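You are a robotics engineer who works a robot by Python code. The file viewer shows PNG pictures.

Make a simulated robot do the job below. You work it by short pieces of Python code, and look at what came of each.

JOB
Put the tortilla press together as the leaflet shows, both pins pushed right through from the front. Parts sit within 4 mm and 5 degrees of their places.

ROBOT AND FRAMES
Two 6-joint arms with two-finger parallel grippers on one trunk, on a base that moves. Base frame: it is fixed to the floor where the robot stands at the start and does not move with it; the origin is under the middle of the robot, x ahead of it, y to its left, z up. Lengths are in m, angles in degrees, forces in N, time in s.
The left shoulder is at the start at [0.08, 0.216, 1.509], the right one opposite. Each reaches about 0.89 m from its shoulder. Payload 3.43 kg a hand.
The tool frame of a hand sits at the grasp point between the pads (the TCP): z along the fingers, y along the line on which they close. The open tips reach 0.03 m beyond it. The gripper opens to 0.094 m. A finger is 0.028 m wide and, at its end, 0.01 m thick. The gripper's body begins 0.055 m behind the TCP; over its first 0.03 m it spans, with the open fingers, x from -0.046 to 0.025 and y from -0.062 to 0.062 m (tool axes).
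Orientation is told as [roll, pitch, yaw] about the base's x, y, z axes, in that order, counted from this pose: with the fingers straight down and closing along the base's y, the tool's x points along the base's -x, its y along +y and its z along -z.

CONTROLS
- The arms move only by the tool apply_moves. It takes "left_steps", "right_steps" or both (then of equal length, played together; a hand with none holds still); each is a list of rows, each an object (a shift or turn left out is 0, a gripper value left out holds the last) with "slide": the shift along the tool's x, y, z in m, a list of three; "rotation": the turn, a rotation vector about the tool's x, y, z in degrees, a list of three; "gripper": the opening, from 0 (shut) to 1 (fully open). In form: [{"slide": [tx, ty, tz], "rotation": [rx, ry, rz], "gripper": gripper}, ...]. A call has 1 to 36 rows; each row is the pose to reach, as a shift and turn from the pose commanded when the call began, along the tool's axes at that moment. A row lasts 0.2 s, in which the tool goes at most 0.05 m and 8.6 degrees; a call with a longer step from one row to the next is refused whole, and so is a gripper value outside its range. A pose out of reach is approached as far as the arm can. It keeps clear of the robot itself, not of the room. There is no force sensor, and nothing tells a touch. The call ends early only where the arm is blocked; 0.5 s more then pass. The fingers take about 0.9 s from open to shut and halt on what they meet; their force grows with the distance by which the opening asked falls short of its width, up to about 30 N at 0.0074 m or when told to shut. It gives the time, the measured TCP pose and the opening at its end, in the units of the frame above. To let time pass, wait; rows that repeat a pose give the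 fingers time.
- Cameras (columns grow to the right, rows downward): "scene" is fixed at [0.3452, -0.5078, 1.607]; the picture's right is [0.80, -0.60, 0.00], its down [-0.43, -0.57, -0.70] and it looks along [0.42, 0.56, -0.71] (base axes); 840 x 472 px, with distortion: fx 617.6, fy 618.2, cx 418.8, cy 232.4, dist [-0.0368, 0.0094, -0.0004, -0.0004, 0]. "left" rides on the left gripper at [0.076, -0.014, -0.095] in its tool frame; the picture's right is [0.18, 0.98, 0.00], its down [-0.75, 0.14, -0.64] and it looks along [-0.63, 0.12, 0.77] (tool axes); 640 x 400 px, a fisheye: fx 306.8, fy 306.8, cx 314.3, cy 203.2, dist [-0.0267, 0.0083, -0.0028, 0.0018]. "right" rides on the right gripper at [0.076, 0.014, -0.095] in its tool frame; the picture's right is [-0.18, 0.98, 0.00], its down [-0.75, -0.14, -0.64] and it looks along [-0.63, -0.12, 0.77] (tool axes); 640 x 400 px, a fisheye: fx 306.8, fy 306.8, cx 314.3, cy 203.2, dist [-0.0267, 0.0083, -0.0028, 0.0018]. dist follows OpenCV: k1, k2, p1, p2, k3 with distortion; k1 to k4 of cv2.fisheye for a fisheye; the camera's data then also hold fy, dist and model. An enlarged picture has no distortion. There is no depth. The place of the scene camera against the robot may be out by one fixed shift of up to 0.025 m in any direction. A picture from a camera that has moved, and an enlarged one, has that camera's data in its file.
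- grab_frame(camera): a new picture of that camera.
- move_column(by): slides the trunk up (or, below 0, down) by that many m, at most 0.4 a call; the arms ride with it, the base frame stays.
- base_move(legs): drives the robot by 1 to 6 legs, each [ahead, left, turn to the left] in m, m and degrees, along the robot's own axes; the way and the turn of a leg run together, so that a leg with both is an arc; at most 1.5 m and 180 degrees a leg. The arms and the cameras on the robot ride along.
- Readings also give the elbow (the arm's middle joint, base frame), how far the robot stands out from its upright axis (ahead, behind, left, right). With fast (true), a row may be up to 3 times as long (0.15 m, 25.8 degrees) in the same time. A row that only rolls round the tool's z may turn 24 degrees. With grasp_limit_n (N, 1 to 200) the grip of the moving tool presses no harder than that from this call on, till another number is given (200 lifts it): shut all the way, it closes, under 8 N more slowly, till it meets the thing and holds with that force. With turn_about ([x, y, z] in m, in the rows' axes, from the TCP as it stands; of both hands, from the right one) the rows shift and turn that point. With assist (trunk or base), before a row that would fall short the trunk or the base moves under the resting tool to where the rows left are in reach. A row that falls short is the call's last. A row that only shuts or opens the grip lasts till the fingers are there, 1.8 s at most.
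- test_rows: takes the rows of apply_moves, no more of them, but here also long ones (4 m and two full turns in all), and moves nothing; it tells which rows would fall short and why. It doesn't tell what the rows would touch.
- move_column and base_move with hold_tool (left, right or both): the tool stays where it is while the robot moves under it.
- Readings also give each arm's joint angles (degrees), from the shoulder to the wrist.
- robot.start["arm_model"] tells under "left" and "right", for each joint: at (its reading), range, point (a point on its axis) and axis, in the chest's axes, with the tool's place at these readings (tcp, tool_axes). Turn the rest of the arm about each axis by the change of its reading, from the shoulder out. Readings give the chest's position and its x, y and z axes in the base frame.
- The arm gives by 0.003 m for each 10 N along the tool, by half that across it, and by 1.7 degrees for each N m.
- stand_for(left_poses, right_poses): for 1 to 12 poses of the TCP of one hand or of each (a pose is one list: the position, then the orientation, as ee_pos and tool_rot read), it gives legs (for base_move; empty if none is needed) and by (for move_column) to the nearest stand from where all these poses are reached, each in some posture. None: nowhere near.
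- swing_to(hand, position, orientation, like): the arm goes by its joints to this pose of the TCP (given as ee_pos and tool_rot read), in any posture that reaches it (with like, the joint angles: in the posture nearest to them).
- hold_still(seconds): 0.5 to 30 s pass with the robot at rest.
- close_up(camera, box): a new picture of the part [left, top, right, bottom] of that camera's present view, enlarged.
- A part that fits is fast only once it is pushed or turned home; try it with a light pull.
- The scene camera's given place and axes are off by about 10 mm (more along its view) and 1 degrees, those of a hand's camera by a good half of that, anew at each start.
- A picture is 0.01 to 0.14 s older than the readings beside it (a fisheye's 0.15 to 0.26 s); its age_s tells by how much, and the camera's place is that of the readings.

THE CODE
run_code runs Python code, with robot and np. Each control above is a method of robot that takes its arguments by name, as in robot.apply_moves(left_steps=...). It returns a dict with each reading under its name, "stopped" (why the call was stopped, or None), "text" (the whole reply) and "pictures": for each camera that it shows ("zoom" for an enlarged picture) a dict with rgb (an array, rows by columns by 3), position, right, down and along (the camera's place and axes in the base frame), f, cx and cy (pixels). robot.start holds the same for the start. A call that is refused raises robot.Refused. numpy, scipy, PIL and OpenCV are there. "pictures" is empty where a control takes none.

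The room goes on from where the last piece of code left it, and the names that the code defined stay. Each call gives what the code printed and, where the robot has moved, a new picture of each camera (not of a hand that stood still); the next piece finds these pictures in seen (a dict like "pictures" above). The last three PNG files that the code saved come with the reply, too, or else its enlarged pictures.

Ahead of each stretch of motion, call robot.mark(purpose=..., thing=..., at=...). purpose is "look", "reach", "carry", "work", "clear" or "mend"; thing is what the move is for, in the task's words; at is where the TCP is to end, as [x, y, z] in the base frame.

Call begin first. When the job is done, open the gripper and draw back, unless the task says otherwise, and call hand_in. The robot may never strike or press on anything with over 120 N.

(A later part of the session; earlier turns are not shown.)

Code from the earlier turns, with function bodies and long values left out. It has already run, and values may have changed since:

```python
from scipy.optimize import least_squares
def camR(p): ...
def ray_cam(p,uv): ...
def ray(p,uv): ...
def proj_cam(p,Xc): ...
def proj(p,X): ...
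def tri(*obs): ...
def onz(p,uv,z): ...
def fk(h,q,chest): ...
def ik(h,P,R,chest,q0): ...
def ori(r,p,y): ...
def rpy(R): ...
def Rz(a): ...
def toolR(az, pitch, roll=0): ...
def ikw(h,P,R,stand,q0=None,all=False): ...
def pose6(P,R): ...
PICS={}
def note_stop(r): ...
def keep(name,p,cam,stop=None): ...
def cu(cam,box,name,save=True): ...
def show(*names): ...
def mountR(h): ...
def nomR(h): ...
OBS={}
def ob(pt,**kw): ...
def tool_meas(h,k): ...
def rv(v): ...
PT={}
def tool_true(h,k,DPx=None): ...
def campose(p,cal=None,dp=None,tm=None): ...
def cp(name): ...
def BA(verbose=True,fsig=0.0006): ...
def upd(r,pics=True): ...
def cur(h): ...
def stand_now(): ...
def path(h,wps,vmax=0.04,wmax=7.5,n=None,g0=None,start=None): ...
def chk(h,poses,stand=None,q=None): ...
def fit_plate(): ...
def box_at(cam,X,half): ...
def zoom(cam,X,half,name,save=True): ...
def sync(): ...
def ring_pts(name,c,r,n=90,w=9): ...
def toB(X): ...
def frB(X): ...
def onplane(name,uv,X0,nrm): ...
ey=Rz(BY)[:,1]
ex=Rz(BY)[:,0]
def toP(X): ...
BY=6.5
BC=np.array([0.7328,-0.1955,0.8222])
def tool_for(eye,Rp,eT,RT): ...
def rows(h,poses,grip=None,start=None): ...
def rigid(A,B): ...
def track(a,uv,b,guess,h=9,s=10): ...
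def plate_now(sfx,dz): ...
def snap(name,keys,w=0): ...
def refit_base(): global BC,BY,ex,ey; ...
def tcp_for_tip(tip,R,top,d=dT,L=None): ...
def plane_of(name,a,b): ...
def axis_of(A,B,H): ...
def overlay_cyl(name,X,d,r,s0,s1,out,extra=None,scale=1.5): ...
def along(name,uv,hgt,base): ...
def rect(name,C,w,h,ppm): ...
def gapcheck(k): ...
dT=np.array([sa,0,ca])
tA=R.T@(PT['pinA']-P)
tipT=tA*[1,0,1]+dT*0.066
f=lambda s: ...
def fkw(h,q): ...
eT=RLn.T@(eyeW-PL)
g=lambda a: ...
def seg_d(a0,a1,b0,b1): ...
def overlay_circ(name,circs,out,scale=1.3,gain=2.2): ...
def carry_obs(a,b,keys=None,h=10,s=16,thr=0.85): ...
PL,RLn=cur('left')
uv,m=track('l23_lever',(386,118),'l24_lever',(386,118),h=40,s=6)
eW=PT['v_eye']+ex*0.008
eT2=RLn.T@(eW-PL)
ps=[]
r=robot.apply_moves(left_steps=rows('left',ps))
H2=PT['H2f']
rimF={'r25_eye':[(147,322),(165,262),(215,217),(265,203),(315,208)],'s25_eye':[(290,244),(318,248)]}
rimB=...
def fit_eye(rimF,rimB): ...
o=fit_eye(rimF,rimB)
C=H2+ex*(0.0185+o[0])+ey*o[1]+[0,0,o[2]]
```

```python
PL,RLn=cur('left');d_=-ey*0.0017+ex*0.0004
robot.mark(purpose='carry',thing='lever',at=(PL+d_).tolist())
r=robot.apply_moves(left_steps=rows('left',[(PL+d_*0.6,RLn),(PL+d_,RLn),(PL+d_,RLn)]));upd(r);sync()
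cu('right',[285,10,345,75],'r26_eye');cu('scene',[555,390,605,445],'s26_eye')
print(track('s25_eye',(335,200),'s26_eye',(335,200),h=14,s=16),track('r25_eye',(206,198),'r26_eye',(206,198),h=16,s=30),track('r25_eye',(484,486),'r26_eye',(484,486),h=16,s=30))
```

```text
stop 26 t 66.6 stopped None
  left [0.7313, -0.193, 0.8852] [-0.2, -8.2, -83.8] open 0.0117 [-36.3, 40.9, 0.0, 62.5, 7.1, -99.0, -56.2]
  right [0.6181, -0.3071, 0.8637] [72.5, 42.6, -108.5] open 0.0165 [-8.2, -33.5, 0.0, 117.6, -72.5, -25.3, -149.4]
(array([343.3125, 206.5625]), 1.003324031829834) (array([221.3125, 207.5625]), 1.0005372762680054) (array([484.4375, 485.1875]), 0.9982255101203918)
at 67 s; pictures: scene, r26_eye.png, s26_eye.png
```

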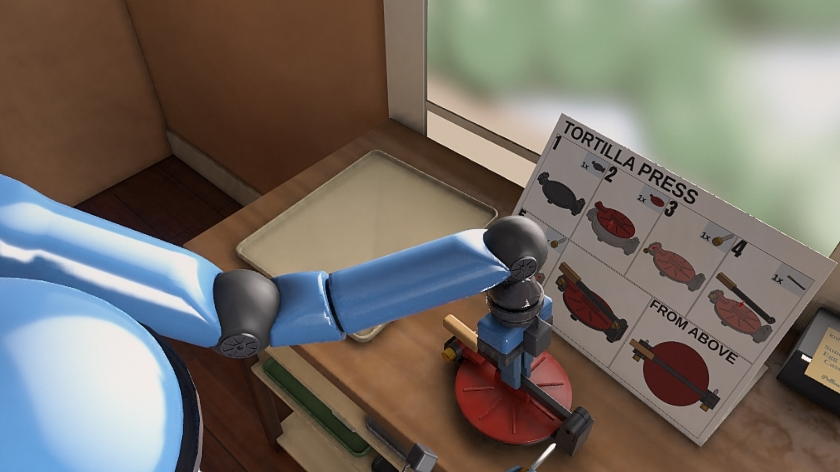

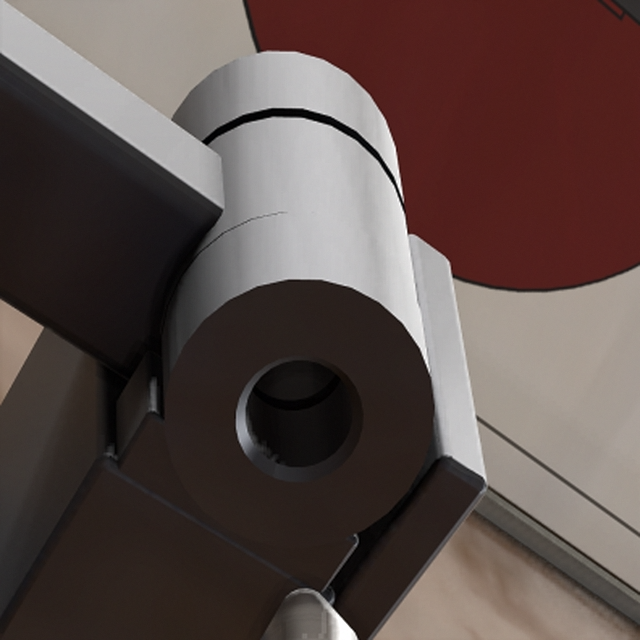

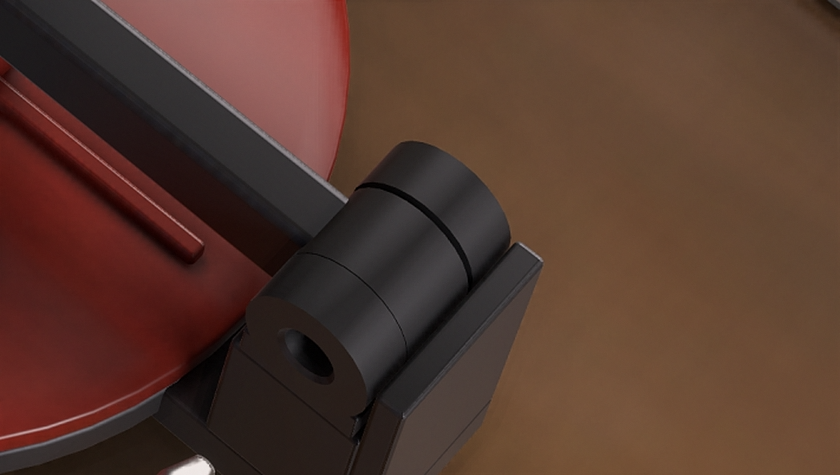

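```python
PL,RLn=cur('left');endL=np.array([0.69,-0.03,0.965]);RendL=toolR(-62,18)
pL=[(PL,RLn)]+path('left',[(PL+[0,0,0.032],RLn),(endL,RendL)],n=11,vmax=0.025);chk('left',pL)
print([p[0].round(3) for p in pL[:5]])
t=robot.test_rows(left_steps=rows('left',pL,0.3))['text'];print(t)
if t.startswith('every'):
    robot.mark(purpose='clear',thing='lever',at=endL.tolist())
    r=robot.apply_moves(left_steps=rows('left',pL,0.3));upd(r);sync()
    cu('right',[285,10,345,75],'r27_eye',False);cu('scene',[555,390,605,445],'s27_eye');cu('right',[280,20,360,130],'r27_tip');cu('scene',[521,405,590,472],'s27_tip')
    print(track('s26_eye',(343,206),'s27_eye',(343,206),h=14,s=16),track('r26_eye',(221,207),'r27_eye',(221,207),h=16,s=30),track('r26_eye',(484,485),'r27_eye',(484,485),h=16,s=30))
```

```text
left 12 rows; ik err 6.61 min [ -36.   25.    0.   62.    7. -115.  -56.] max [-19.  42.   0. 104.  16. -99. -44.] end [ -19.   25.    0.  104.   16. -115.  -45.]
[array([ 0.732, -0.193,  0.886]), array([ 0.732, -0.193,  0.896]), array([ 0.732, -0.193,  0.915]), array([ 0.731, -0.191,  0.926]), array([ 0.729, -0.184,  0.935])]
left hand would fall short: row 11, 12 (row 11: joint 5 at its end (1 is at the shoulder); short by 0.028 m and 2.0 degrees; the last pose is in reach with the trunk moved by 0.05 m; with assist the robot looks for a place from which the rows are in reach)
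at 67 s; pictures: scene
```

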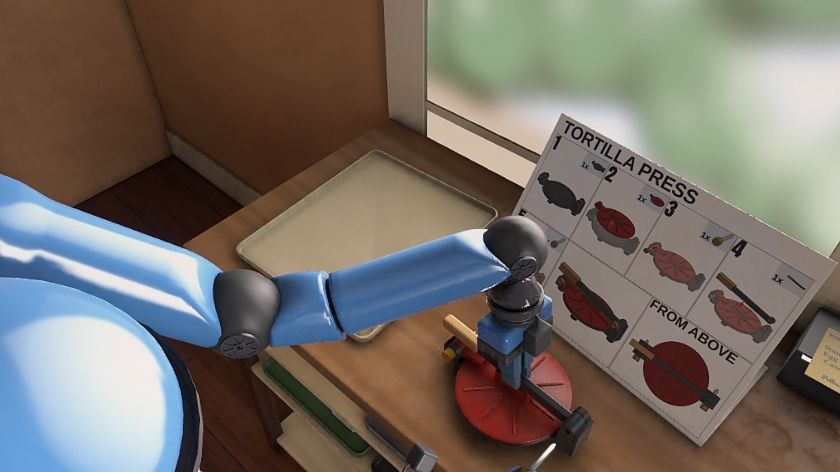

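```python
endL=np.array([0.715,-0.01,0.955]);RendL=toolR(-55,24)
pL=[(PL,RLn)]+path('left',[(PL+[0,0,0.034],RLn),(endL,RendL)],n=11,vmax=0.025);chk('left',pL)
t=robot.test_rows(left_steps=rows('left',pL,0.3))['text'];print(t)
if t.startswith('every'):
    robot.mark(purpose='clear',thing='lever',at=endL.tolist())
    r=robot.apply_moves(left_steps=rows('left',pL,0.3));upd(r);sync()
    cu('right',[285,10,345,75],'r27_eye',False);cu('scene',[555,390,605,445],'s27_eye');cu('right',[280,20,360,130],'r27_tip');cu('scene',[521,405,590,472],'s27_tip')
    print(track('s26_eye',(343,206),'s27_eye',(343,206),h=14,s=16),track('r26_eye',(221,207),'r27_eye',(221,207),h=16,s=30),track('r26_eye',(484,485),'r27_eye',(484,485),h=16,s=30))
```

```text
left 12 rows; ik err 0.0 min [ -36.   24.    0.   62.    7. -109.  -56.] max [-15.  42.   0. 101.  19. -99. -41.] end [ -15.   24.    0.  101.   19. -109.  -41.]
every row is in reach
stop 27 t 69.9 stopped None
  left [0.7164, -0.0104, 0.9551] [0.1, -23.9, -55.2] open 0.0282 [-14.5, 24.3, 0.0, 101.7, 19.4, -109.1, -41.6]
  right [0.6179, -0.3072, 0.8638] [72.5, 42.6, -108.5] open 0.0165 [-8.2, -33.5, 0.0, 117.6, -72.5, -25.3, -149.4]
(array([347.3125, 206.5625]), 0.9604965448379517) (array([226.5625, 212.5625]), 1.0017828941345215) (array([483.5625, 487.6875]), 0.9966728687286377)
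at 70 s; pictures: scene, left, s27_eye.png, r27_tip.png, s27_tip.png
```

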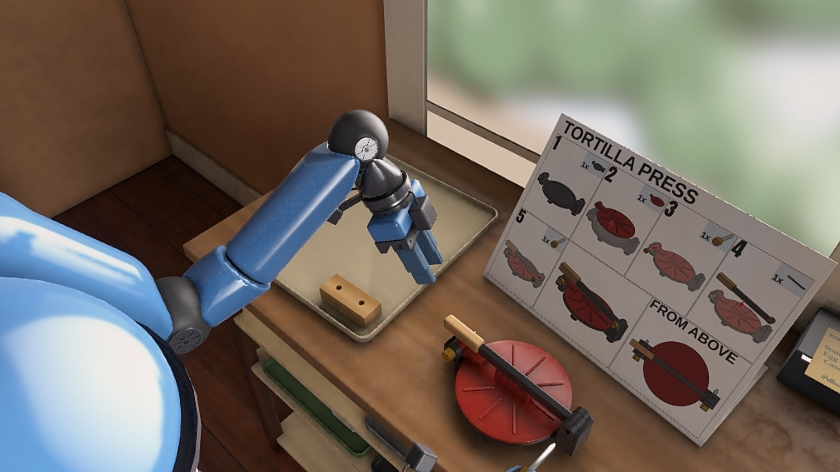

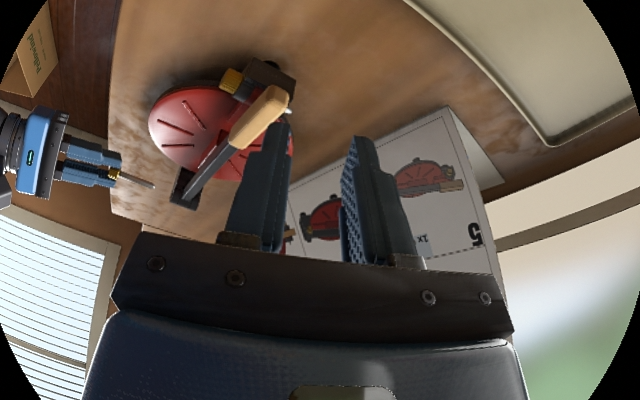

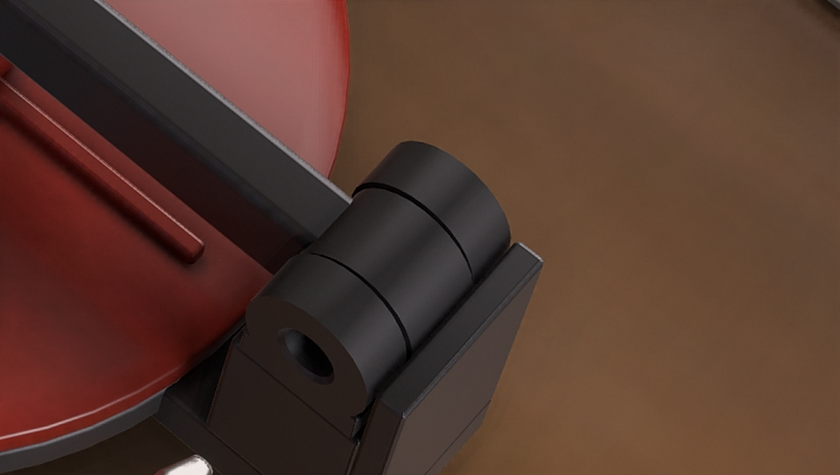

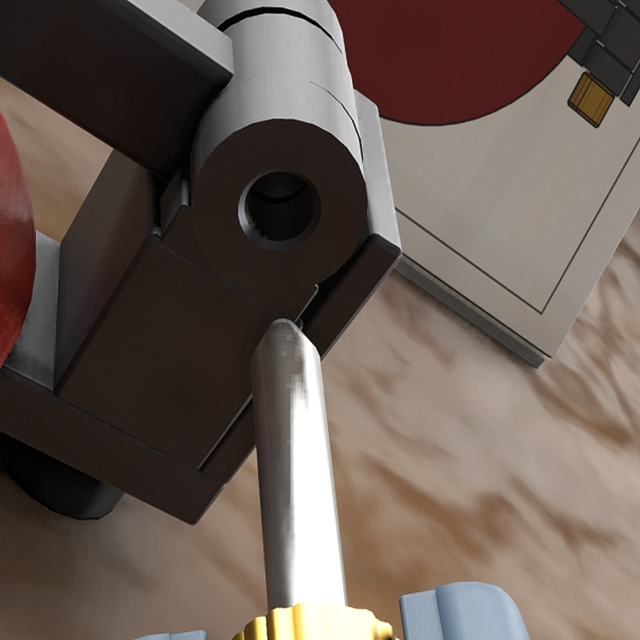

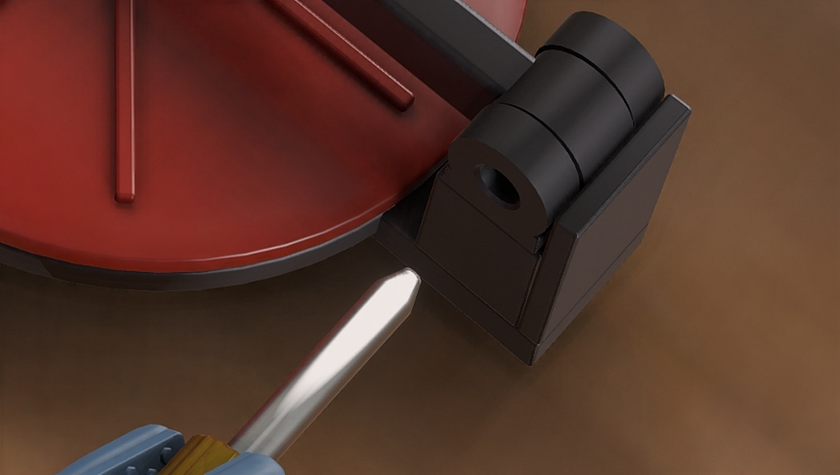

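```python
ob('H2f',r27_tip=(279,210),s27_tip=(497,186));ob('W2f',r27_tip=(401,253));ob('F2',r27_tip=(194,524));ob('LFd',r27_tip=(542,314))
BA(False);refit_base();H=PT['H2f']
A_=('r27_tip',(287,365),(306,595));B_=('s27_tip',(394,297.5),(260.5,440.5));C_=('l23_pin',(180,282.5),(490,326))
for u_,v_ in((A_,B_),(A_,C_),(B_,C_)):
    Xa,d=axis_of(u_,v_,H);print(u_[0],v_[0],'at tip',((Xa-d*0.024-H)@Rz(BY)*1000).round(2),'dir',np.degrees(d@Rz(BY))[1:].round(2))
pls=[plane_of(*q) for q in(A_,B_,C_)]
def lat(s):
    M=np.array([[n@ey,n[2]] for o,n in pls]);b=np.array([n@(o-H-ex*s) for o,n in pls]);x=np.linalg.lstsq(M,b,rcond=None)[0];return H+ex*s+ey*x[0]+[0,0,x[1]],(M@x-b)*1000
Xt,e1=lat(-0.03);Xh,e2=lat(-0.07);d=(Xt-Xh)/np.linalg.norm(Xt-Xh);print((Xt-H)@Rz(BY)*1000,e1,(Xh-H)@Rz(BY)*1000,e2,np.degrees(d@Rz(BY))[1:])
o,dd=ray(cp('l23_pin'),(528,333));s_tip=np.linalg.lstsq(np.array([d,-dd]).T,o-Xt,rcond=None)[0][0];tipW=Xt+d*s_tip;print('tip',(tipW-H)@Rz(BY)*1000)
P,R=cur('right');print('in tool',R.T@(tipW-P),'expected',tipT,R.T@d,dT)
for n in('r27_tip','s27_tip'): overlay_cyl(n,tipW,d,0.0039,-0.05,0.0,'ov_'+n,[(H,ex,0.0052),(tipW,ex,0.0016)],scale=1.3)
```

```text
6.52217147949591 [ 0.7328 -0.1961  0.8239]
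r27_tip s27_tip at tip [-24.     0.33  -0.75] dir [-0.43 -0.08]
r27_tip l23_pin at tip [-24.    -0.03  -1.21] dir [-0.91 -0.67]
s27_tip l23_pin at tip [-24.     0.37  -0.92] dir [-0.39 -0.29]
[-30.       0.3809  -0.8406] [ 0.0605 -0.0172  0.0513] [-70.       0.6813  -0.6858] [-0.0043  0.0012 -0.0037] [-0.4304 -0.2218]
tip [-25.5352   0.3473  -0.8579]
in tool [ 0.0228 -0.0001  0.0809] expected [0.0239 0.     0.0833] [0.3039 0.002  0.9527] [0.309  0.     0.9511]
at 70 s; pictures: ov_r27_tip.png, ov_s27_tip.png
```

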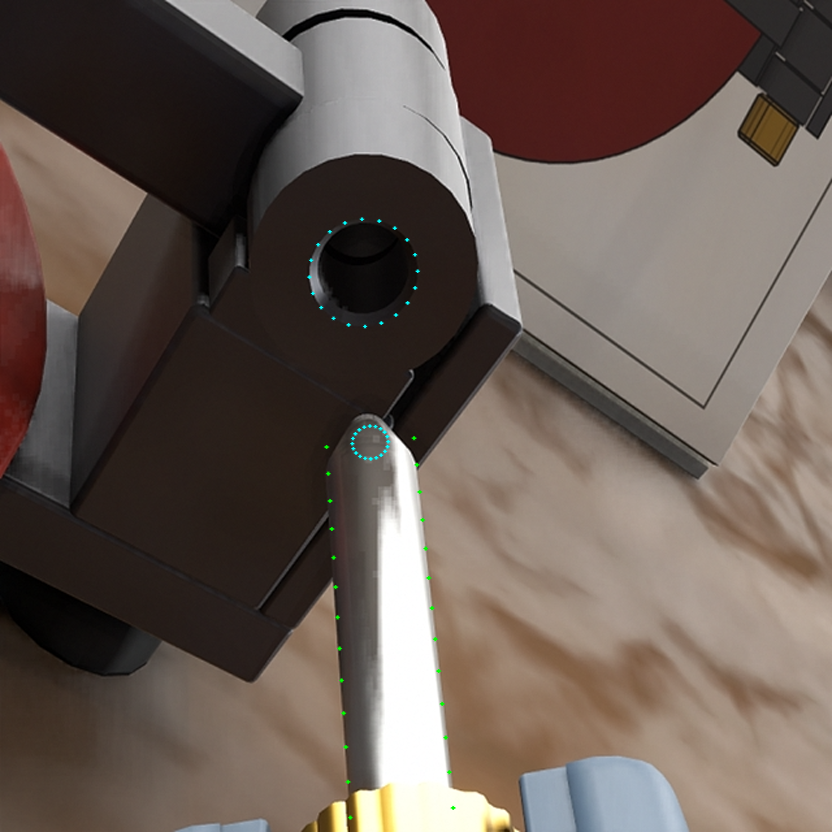

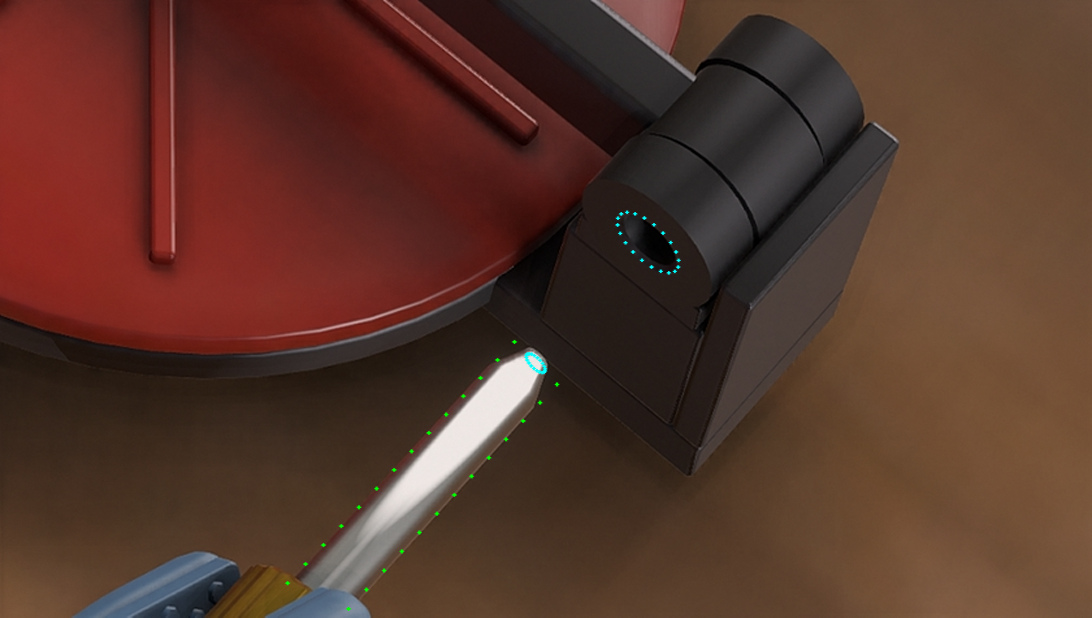

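```python
print('head underside rel hole',((P+R@(tA*[1,0,1]+dT*0.014))-H)@Rz(BY)*1000)
tip0=tipW;tT_=R.T@(tipW-P);rot=np.cross(d,ex)
ps=[]
for a,s in[(0.4,0.003),(0.8,0.009),(1,0.015),(1,0.021),(1,0.026),(1,0.031),(1,0.036),(1,0.041),(1,0.045),(1,0.047)]:
    Ri=rv(rot*a)@R;ps.append((tip0+ex*s+a*(-ey*0.00035+[0,0,0.0008])-Ri@tT_,Ri))
full=ps+[(ps[-1][0]+ex*0.034,ps[-1][1])]
chk('right',full);t=robot.test_rows(right_steps=rows('right',full))['text'];print(t)
if t.startswith('every'):
    robot.mark(purpose='work',thing='second pin',at=(P+ex*0.077).tolist())
    r=robot.apply_moves(right_steps=rows('right',ps));upd(r);sync()
    cu('right',[265,30,375,175],'r28_pin');cu('scene',[535,392,605,462],'s28_tip');cu('left',[95,150,215,225],'l28_pin')
    snap('s28_tip',['W2f','W2b','F2'])
```

```text
head underside rel hole [-74.8685   0.5658  -0.5982]
right 11 rows; ik err 0.0 min [  -8.  -33.    0.  110.  -72.  -25. -166.] max [  -3.  -21.    0.  117.  -58.  -23. -150.] end [  -3.  -21.    0.  110.  -58.  -23. -166.]
every row is in reach
stop 28 t 72.4 stopped None
  left [0.7164, -0.0105, 0.9551] [0.1, -23.9, -55.3] open 0.0282 [-14.6, 24.3, 0.0, 101.6, 19.3, -109.1, -41.6]
  right [0.6643, -0.303, 0.8643] [72.8, 42.7, -107.8] open 0.0165 [-4.4, -26.2, 0.0, 113.7, -62.3, -22.6, -161.0]
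s28_tip {'W2f': array([475., 311.]), 'W2b': array([583., 192.]), 'F2': array([431., 437.])}
at 72 s; pictures: scene, right, r28_pin.png, s28_tip.png, l28_pin.png
```

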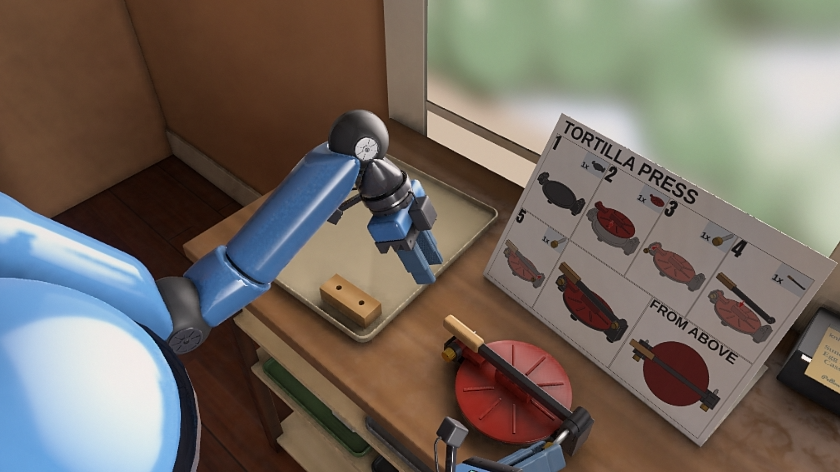

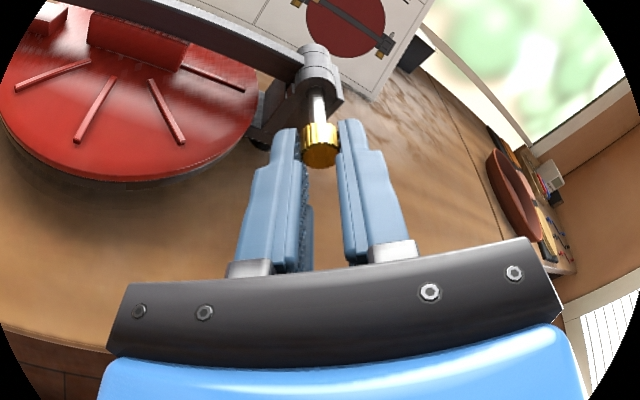

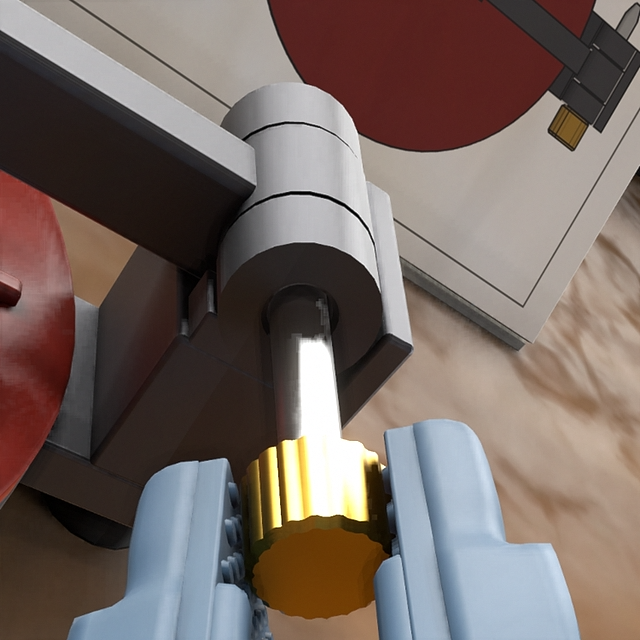

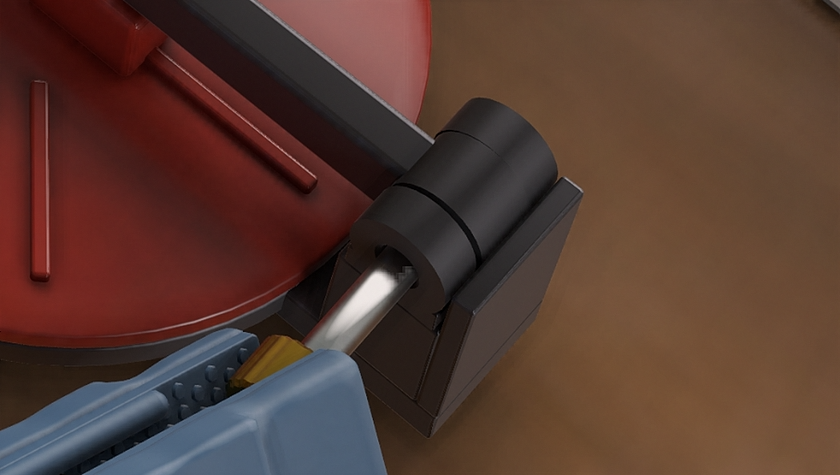

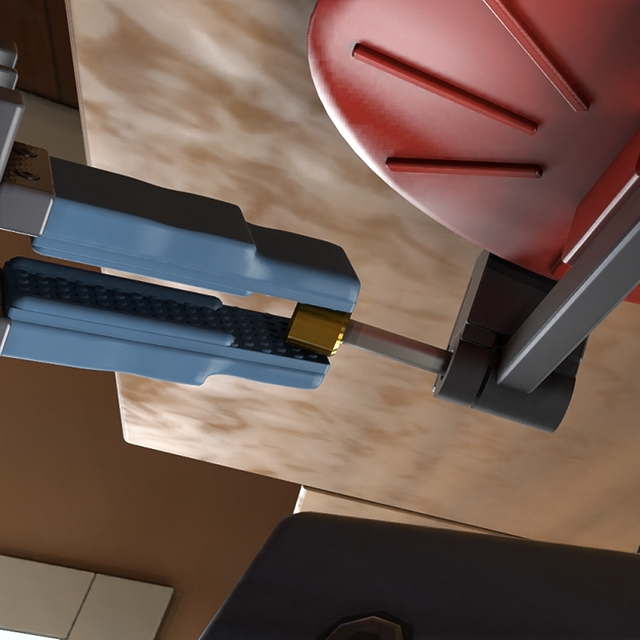

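```python
def s_on_axis(name,uv,H):
    o,dd=ray(cp(name),uv);return np.linalg.lstsq(np.array([ex,-dd]).T,o-H,rcond=None)[0][0]
print('shaft showing',s_on_axis('l28_pin',(447,362),H)-s_on_axis('l28_pin',(346,333),H))
P,R=cur('right')
ps=[(P+ex*s,R) for s in(0.004,0.009,0.014,0.019,0.024,0.028,0.031,0.033)]
t=robot.test_rows(right_steps=rows('right',ps))['text'];print(t)
robot.mark(purpose='work',thing='second pin',at=(P+ex*0.029).tolist())
r=robot.apply_moves(right_steps=rows('right',ps));upd(r);sync()
cu('right',[280,70,360,165],'r29_pin');cu('scene',[535,392,605,462],'s29_tip');cu('left',[145,165,215,220],'l29_pin')
```

```text
shaft showing 0.02891138485624839
every row is in reach
stop 29 t 74.3 stopped None
  left [0.7145, -0.0094, 0.9548] [0.2, -24.0, -55.3] open 0.0282 [-14.6, 24.3, 0.0, 101.6, 19.3, -109.1, -41.6]
  right [0.6927, -0.298, 0.8636] [72.9, 42.7, -107.6] open 0.0165 [-3.3, -21.5, 0.0, 110.5, -57.9, -22.3, -165.8]
at 74 s; pictures: scene, right, r29_pin.png, s29_tip.png, l29_pin.png
```

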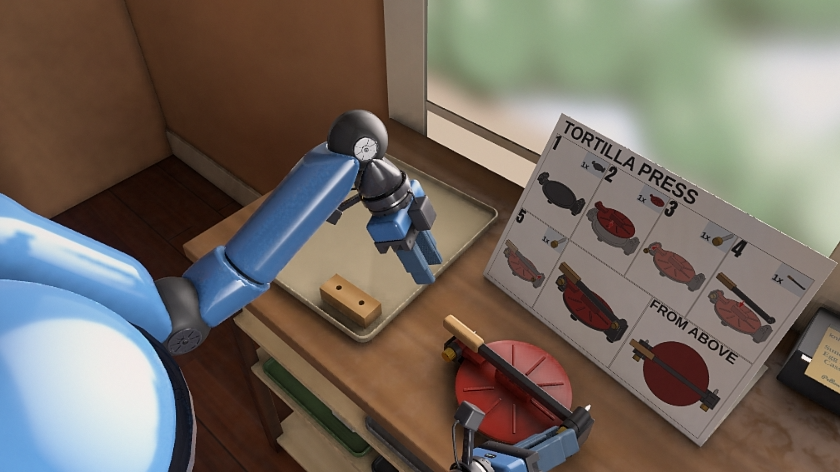

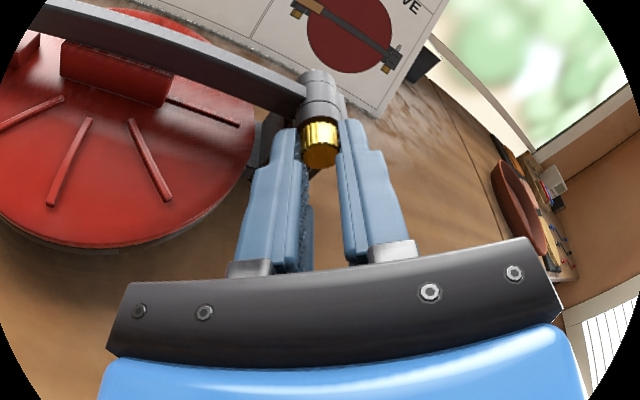

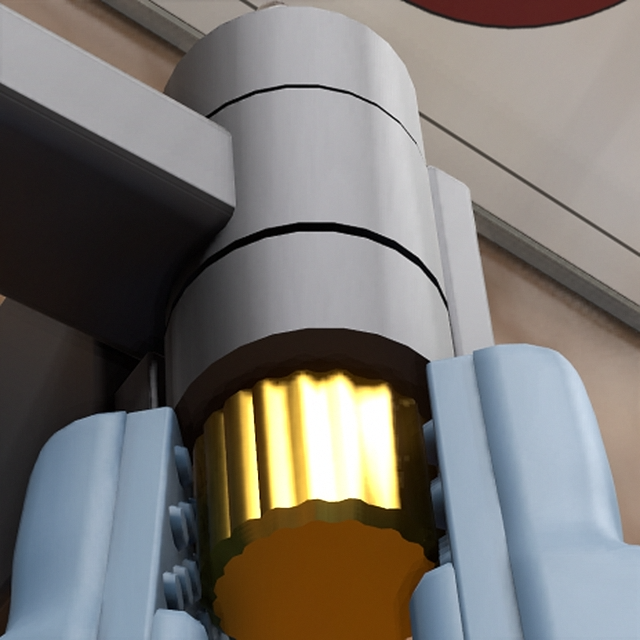

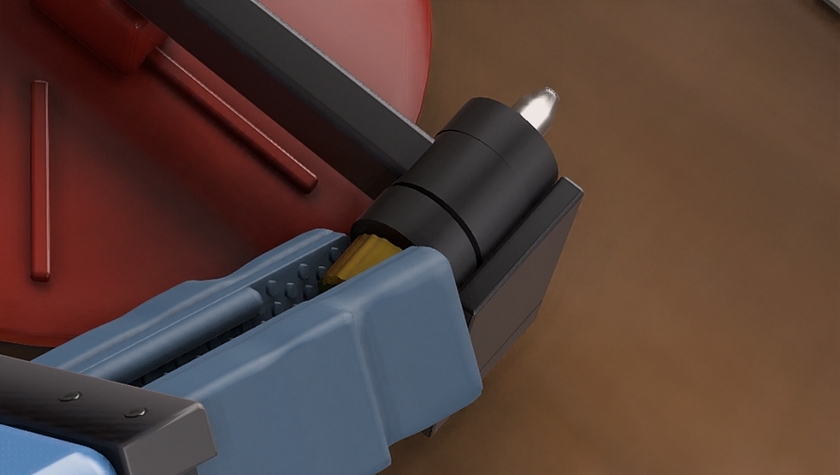

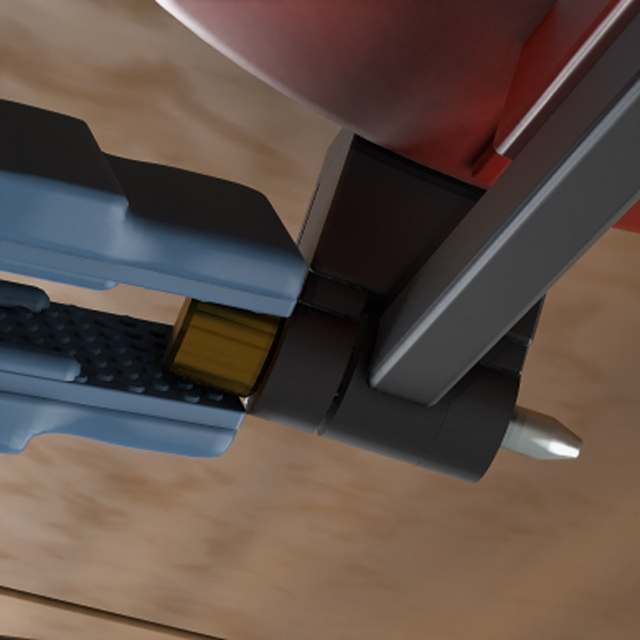

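```python
cu('left',[160,178,200,208],'l29_gap')
print('scene tip beyond front face',s_on_axis('s29_tip',(551,94),H))
print('left cam: tip beyond back face',s_on_axis('l29_pin',(579,446),H)-s_on_axis('l29_pin',(508,426),H))
print('base shift px',track('s28_tip',(580,192),'s29_tip',(580,192),h=14,s=10))
```

```text
scene tip beyond front face 0.05156620278346771
left cam: tip beyond back face 0.012507018352617222
base shift px (array([580.4375, 191.6875]), 1.0048062801361084)
at 74 s; pictures: l29_gap.png
```

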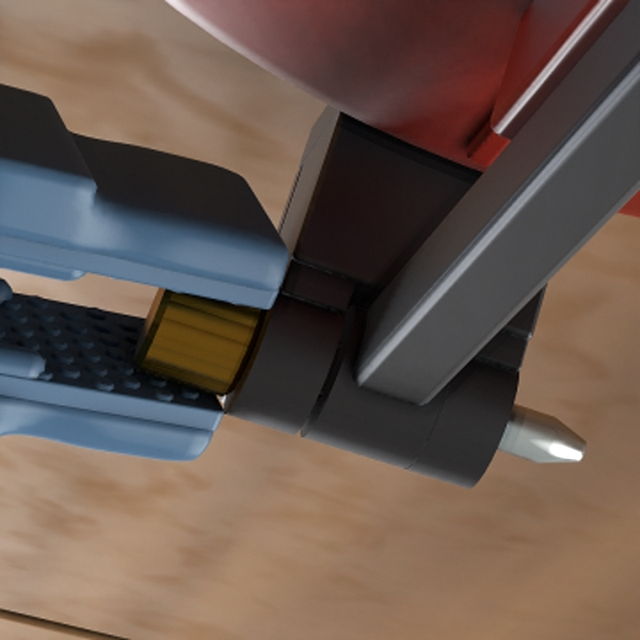

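```python
P,R=cur('right')
ps=[(P-ex*s+[0,0,z],R) for s,z in((0.0025,0),(0.0025,0),(0.010,0),(0.026,0),(0.048,0.004),(0.070,0.015),(0.088,0.032),(0.098,0.046),(0.102,0.052))]
gr=[None,0.3,0.3,0.3,0.45,0.7,1,1,1]
chk('right',ps);t=robot.test_rows(right_steps=rows('right',ps,gr))['text'];print(t)
if t.startswith('every'):
    robot.mark(purpose='clear',thing='second pin',at=ps[-1][0].tolist())
    gL=[None,None,None,0.5,0.75,1,1,1,1]
    r=robot.apply_moves(right_steps=rows('right',ps,gr),left_steps=[({} if g_ is None else {'gripper':g_})|{'slide':[0,0,0]} for g_ in gL]);upd(r)
    r=robot.hold_still(seconds=0.6);upd(r);sync()
    cu('scene',[425,300,610,468],'s31_all');cu('scene',[535,392,605,462],'s31_tip');cu('scene',[440,325,485,362],'s31_gap',False);cu('left',[140,45,310,225],'l31_all')
    print('pin2 tip',track('s29_tip',(548,98),'s31_tip',(548,98),h=12,s=20),'pin1 tip',track('s15_gap',(585,89),'s31_gap',(585,89),h=12,s=30),'wall',track('s15_gap',(432,38),'s31_gap',(432,38),h=14,s=25))
```

```text
right 9 rows; ik err 0.0 min [  -9.  -39.    0.  111.  -65.  -28. -166.] max [  -3.  -22.    0.  129.  -58.  -22. -158.] end [  -9.  -39.    0.  129.  -62.  -28. -161.]
every row is in reach
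stop 30 t 76.8 stopped None
  left [0.7153, -0.0091, 0.9541] [0.0, -23.9, -55.1] open 0.0941 [-14.5, 24.4, 0.0, 101.4, 19.4, -109.1, -41.7]
  right [0.5953, -0.3106, 0.9152] [73.0, 42.4, -107.7] open 0.0939 [-9.1, -38.6, 0.0, 128.9, -62.0, -27.9, -161.6]
stop 31 t 77.4 stopped None
  left [0.7154, -0.0092, 0.954] [0.0, -23.9, -55.1] open 0.0941 [-14.5, 24.4, 0.0, 101.4, 19.4, -109.1, -41.7]
  right [0.5955, -0.3106, 0.915] [73.1, 42.4, -107.7] open 0.0939 [-9.1, -38.6, 0.0, 128.9, -62.1, -27.9, -161.6]
pin2 tip (array([549.8125, 100.5625]), 0.9852474927902222) pin1 tip (array([586.5625,  90.3125]), 0.9697229862213135) wall (array([453.3125,  30.4375]), 0.7860900163650513)
at 77 s; pictures: scene, right, left, s31_all.png, s31_tip.png, l31_all.png
```

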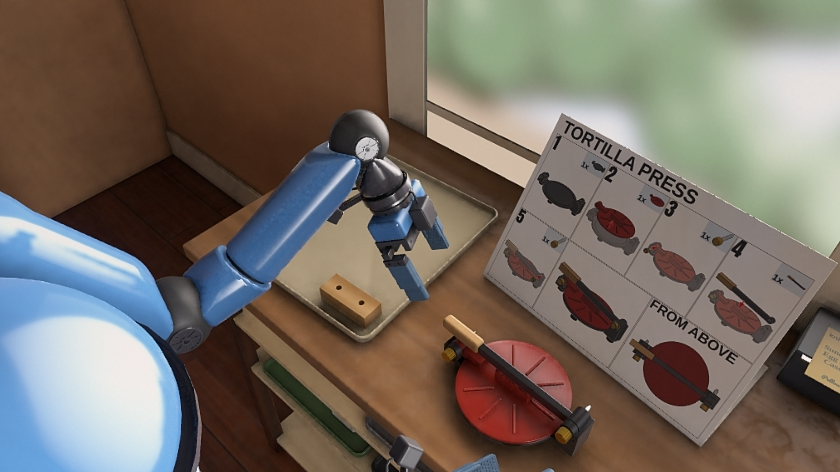

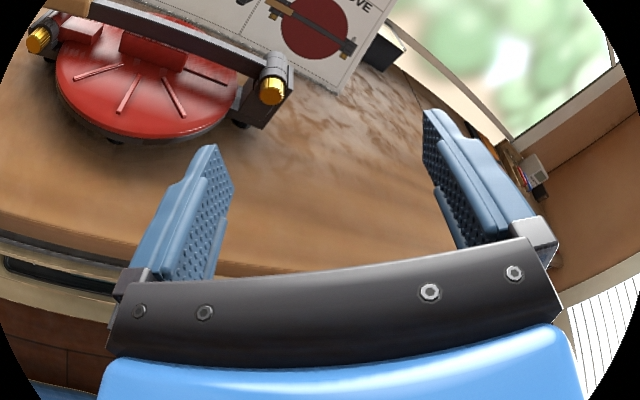

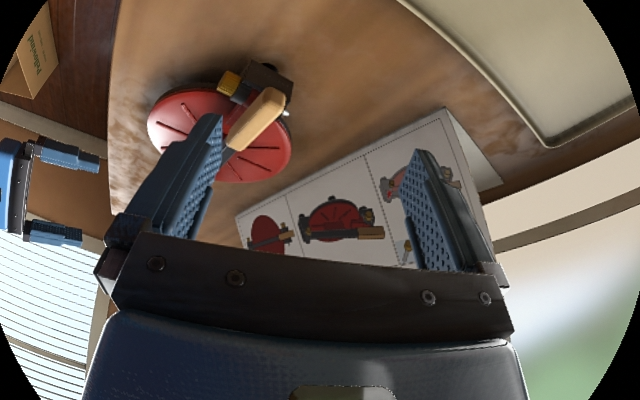

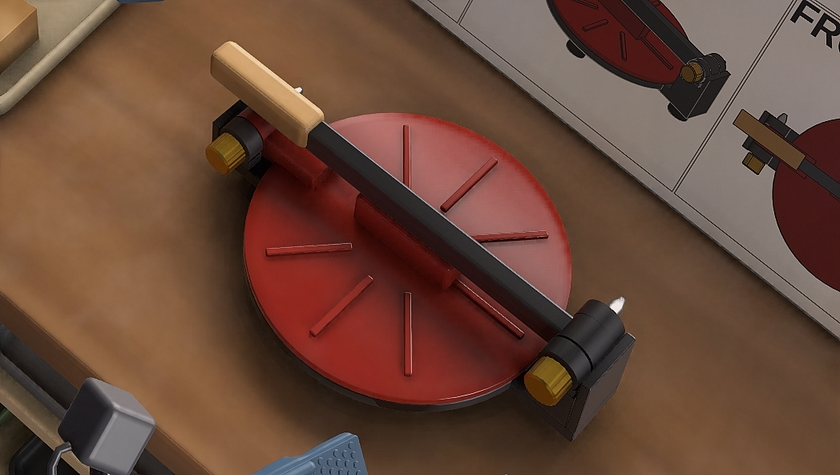

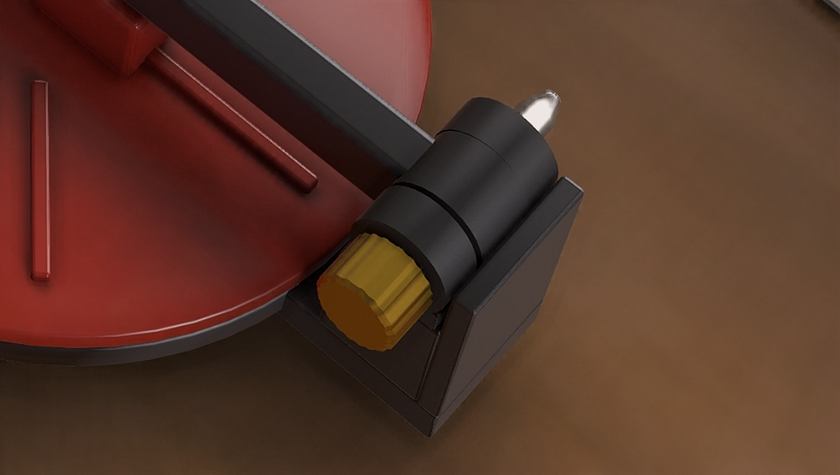

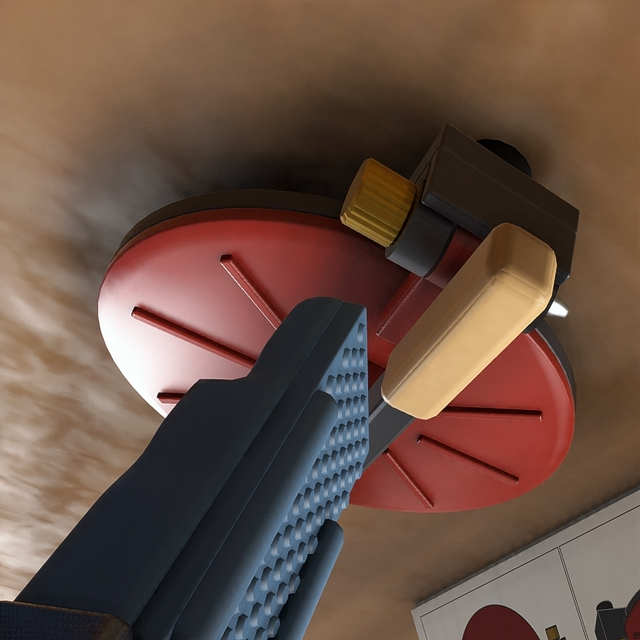

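```python
zt_=BC[2]+0.0445
print('bar top centre',[(toB(onz(cp('s31_all'),uv,zt_))*1000).round(1) for uv in[(321,128),(571,321)]])
print('plate ribs',[(toB(onz(cp('s31_all'),uv,BC[2]+0.009))*1000).round(1) for uv in[(312,333),(495,160),(522,334)]])
print('pin2 tip',s_on_axis('s31_tip',(553,96),PT['H2f']),'pin1 tip',s_on_axis('s31_gap',(590,88),PT['H1f']))
print('base',track('s28_tip',(580,192),'s31_tip',(580,192),h=14,s=10))
cu('scene',[310,260,390,335],'s31_blk',False);print('pin block',track('z9',(511,368),'s31_blk',(511,368),h=14,s=20))
show('s31_gap');cu('right',[15,0,305,145],'r31_all');
```

```text
bar top centre [array([ 0.3, 61.6, 44.5]), array([  2.3, -91.3,  44.5])]
plate ribs [array([-72. ,   0.2,   9. ]), array([70.8, -0.9,  9. ]), array([  0.2, -71.3,   9. ])]
pin2 tip 0.051542255442082165 pin1 tip 0.05200025950384706
base (array([580.5625, 191.5625]), 1.0021378993988037)
pin block (array([510.8125, 367.8125]), 0.9946751594543457)
at 77 s; pictures: s31_gap.png, r31_all.png
```

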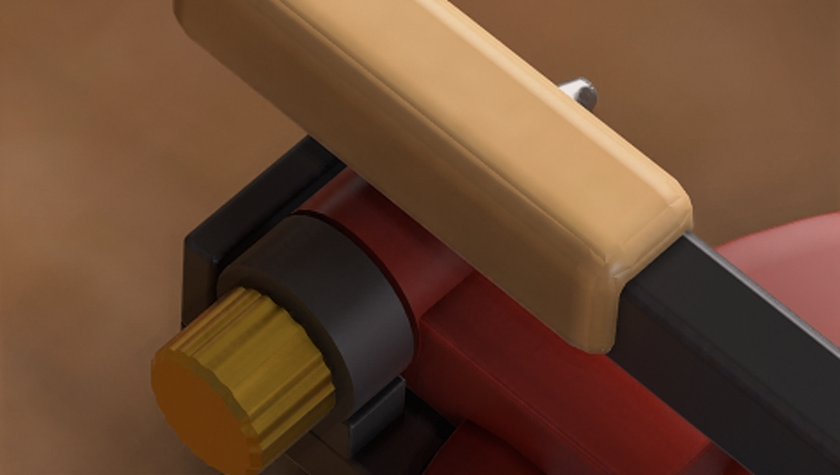

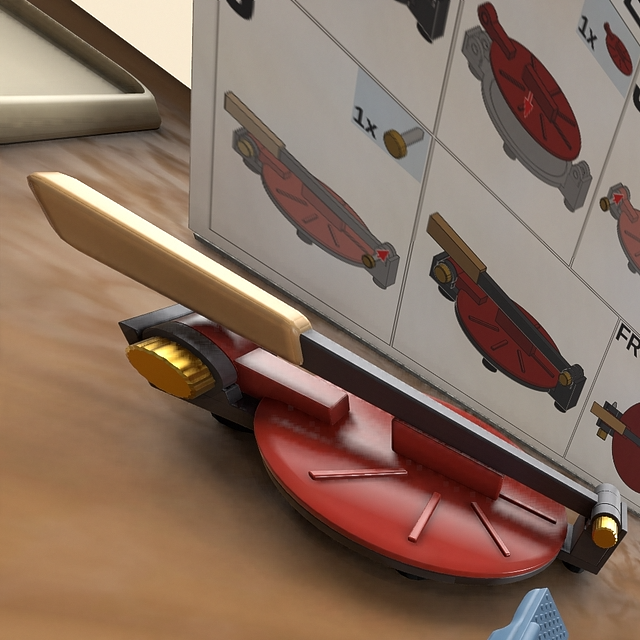

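Request:
hand_in()

```text
Handed in.
```

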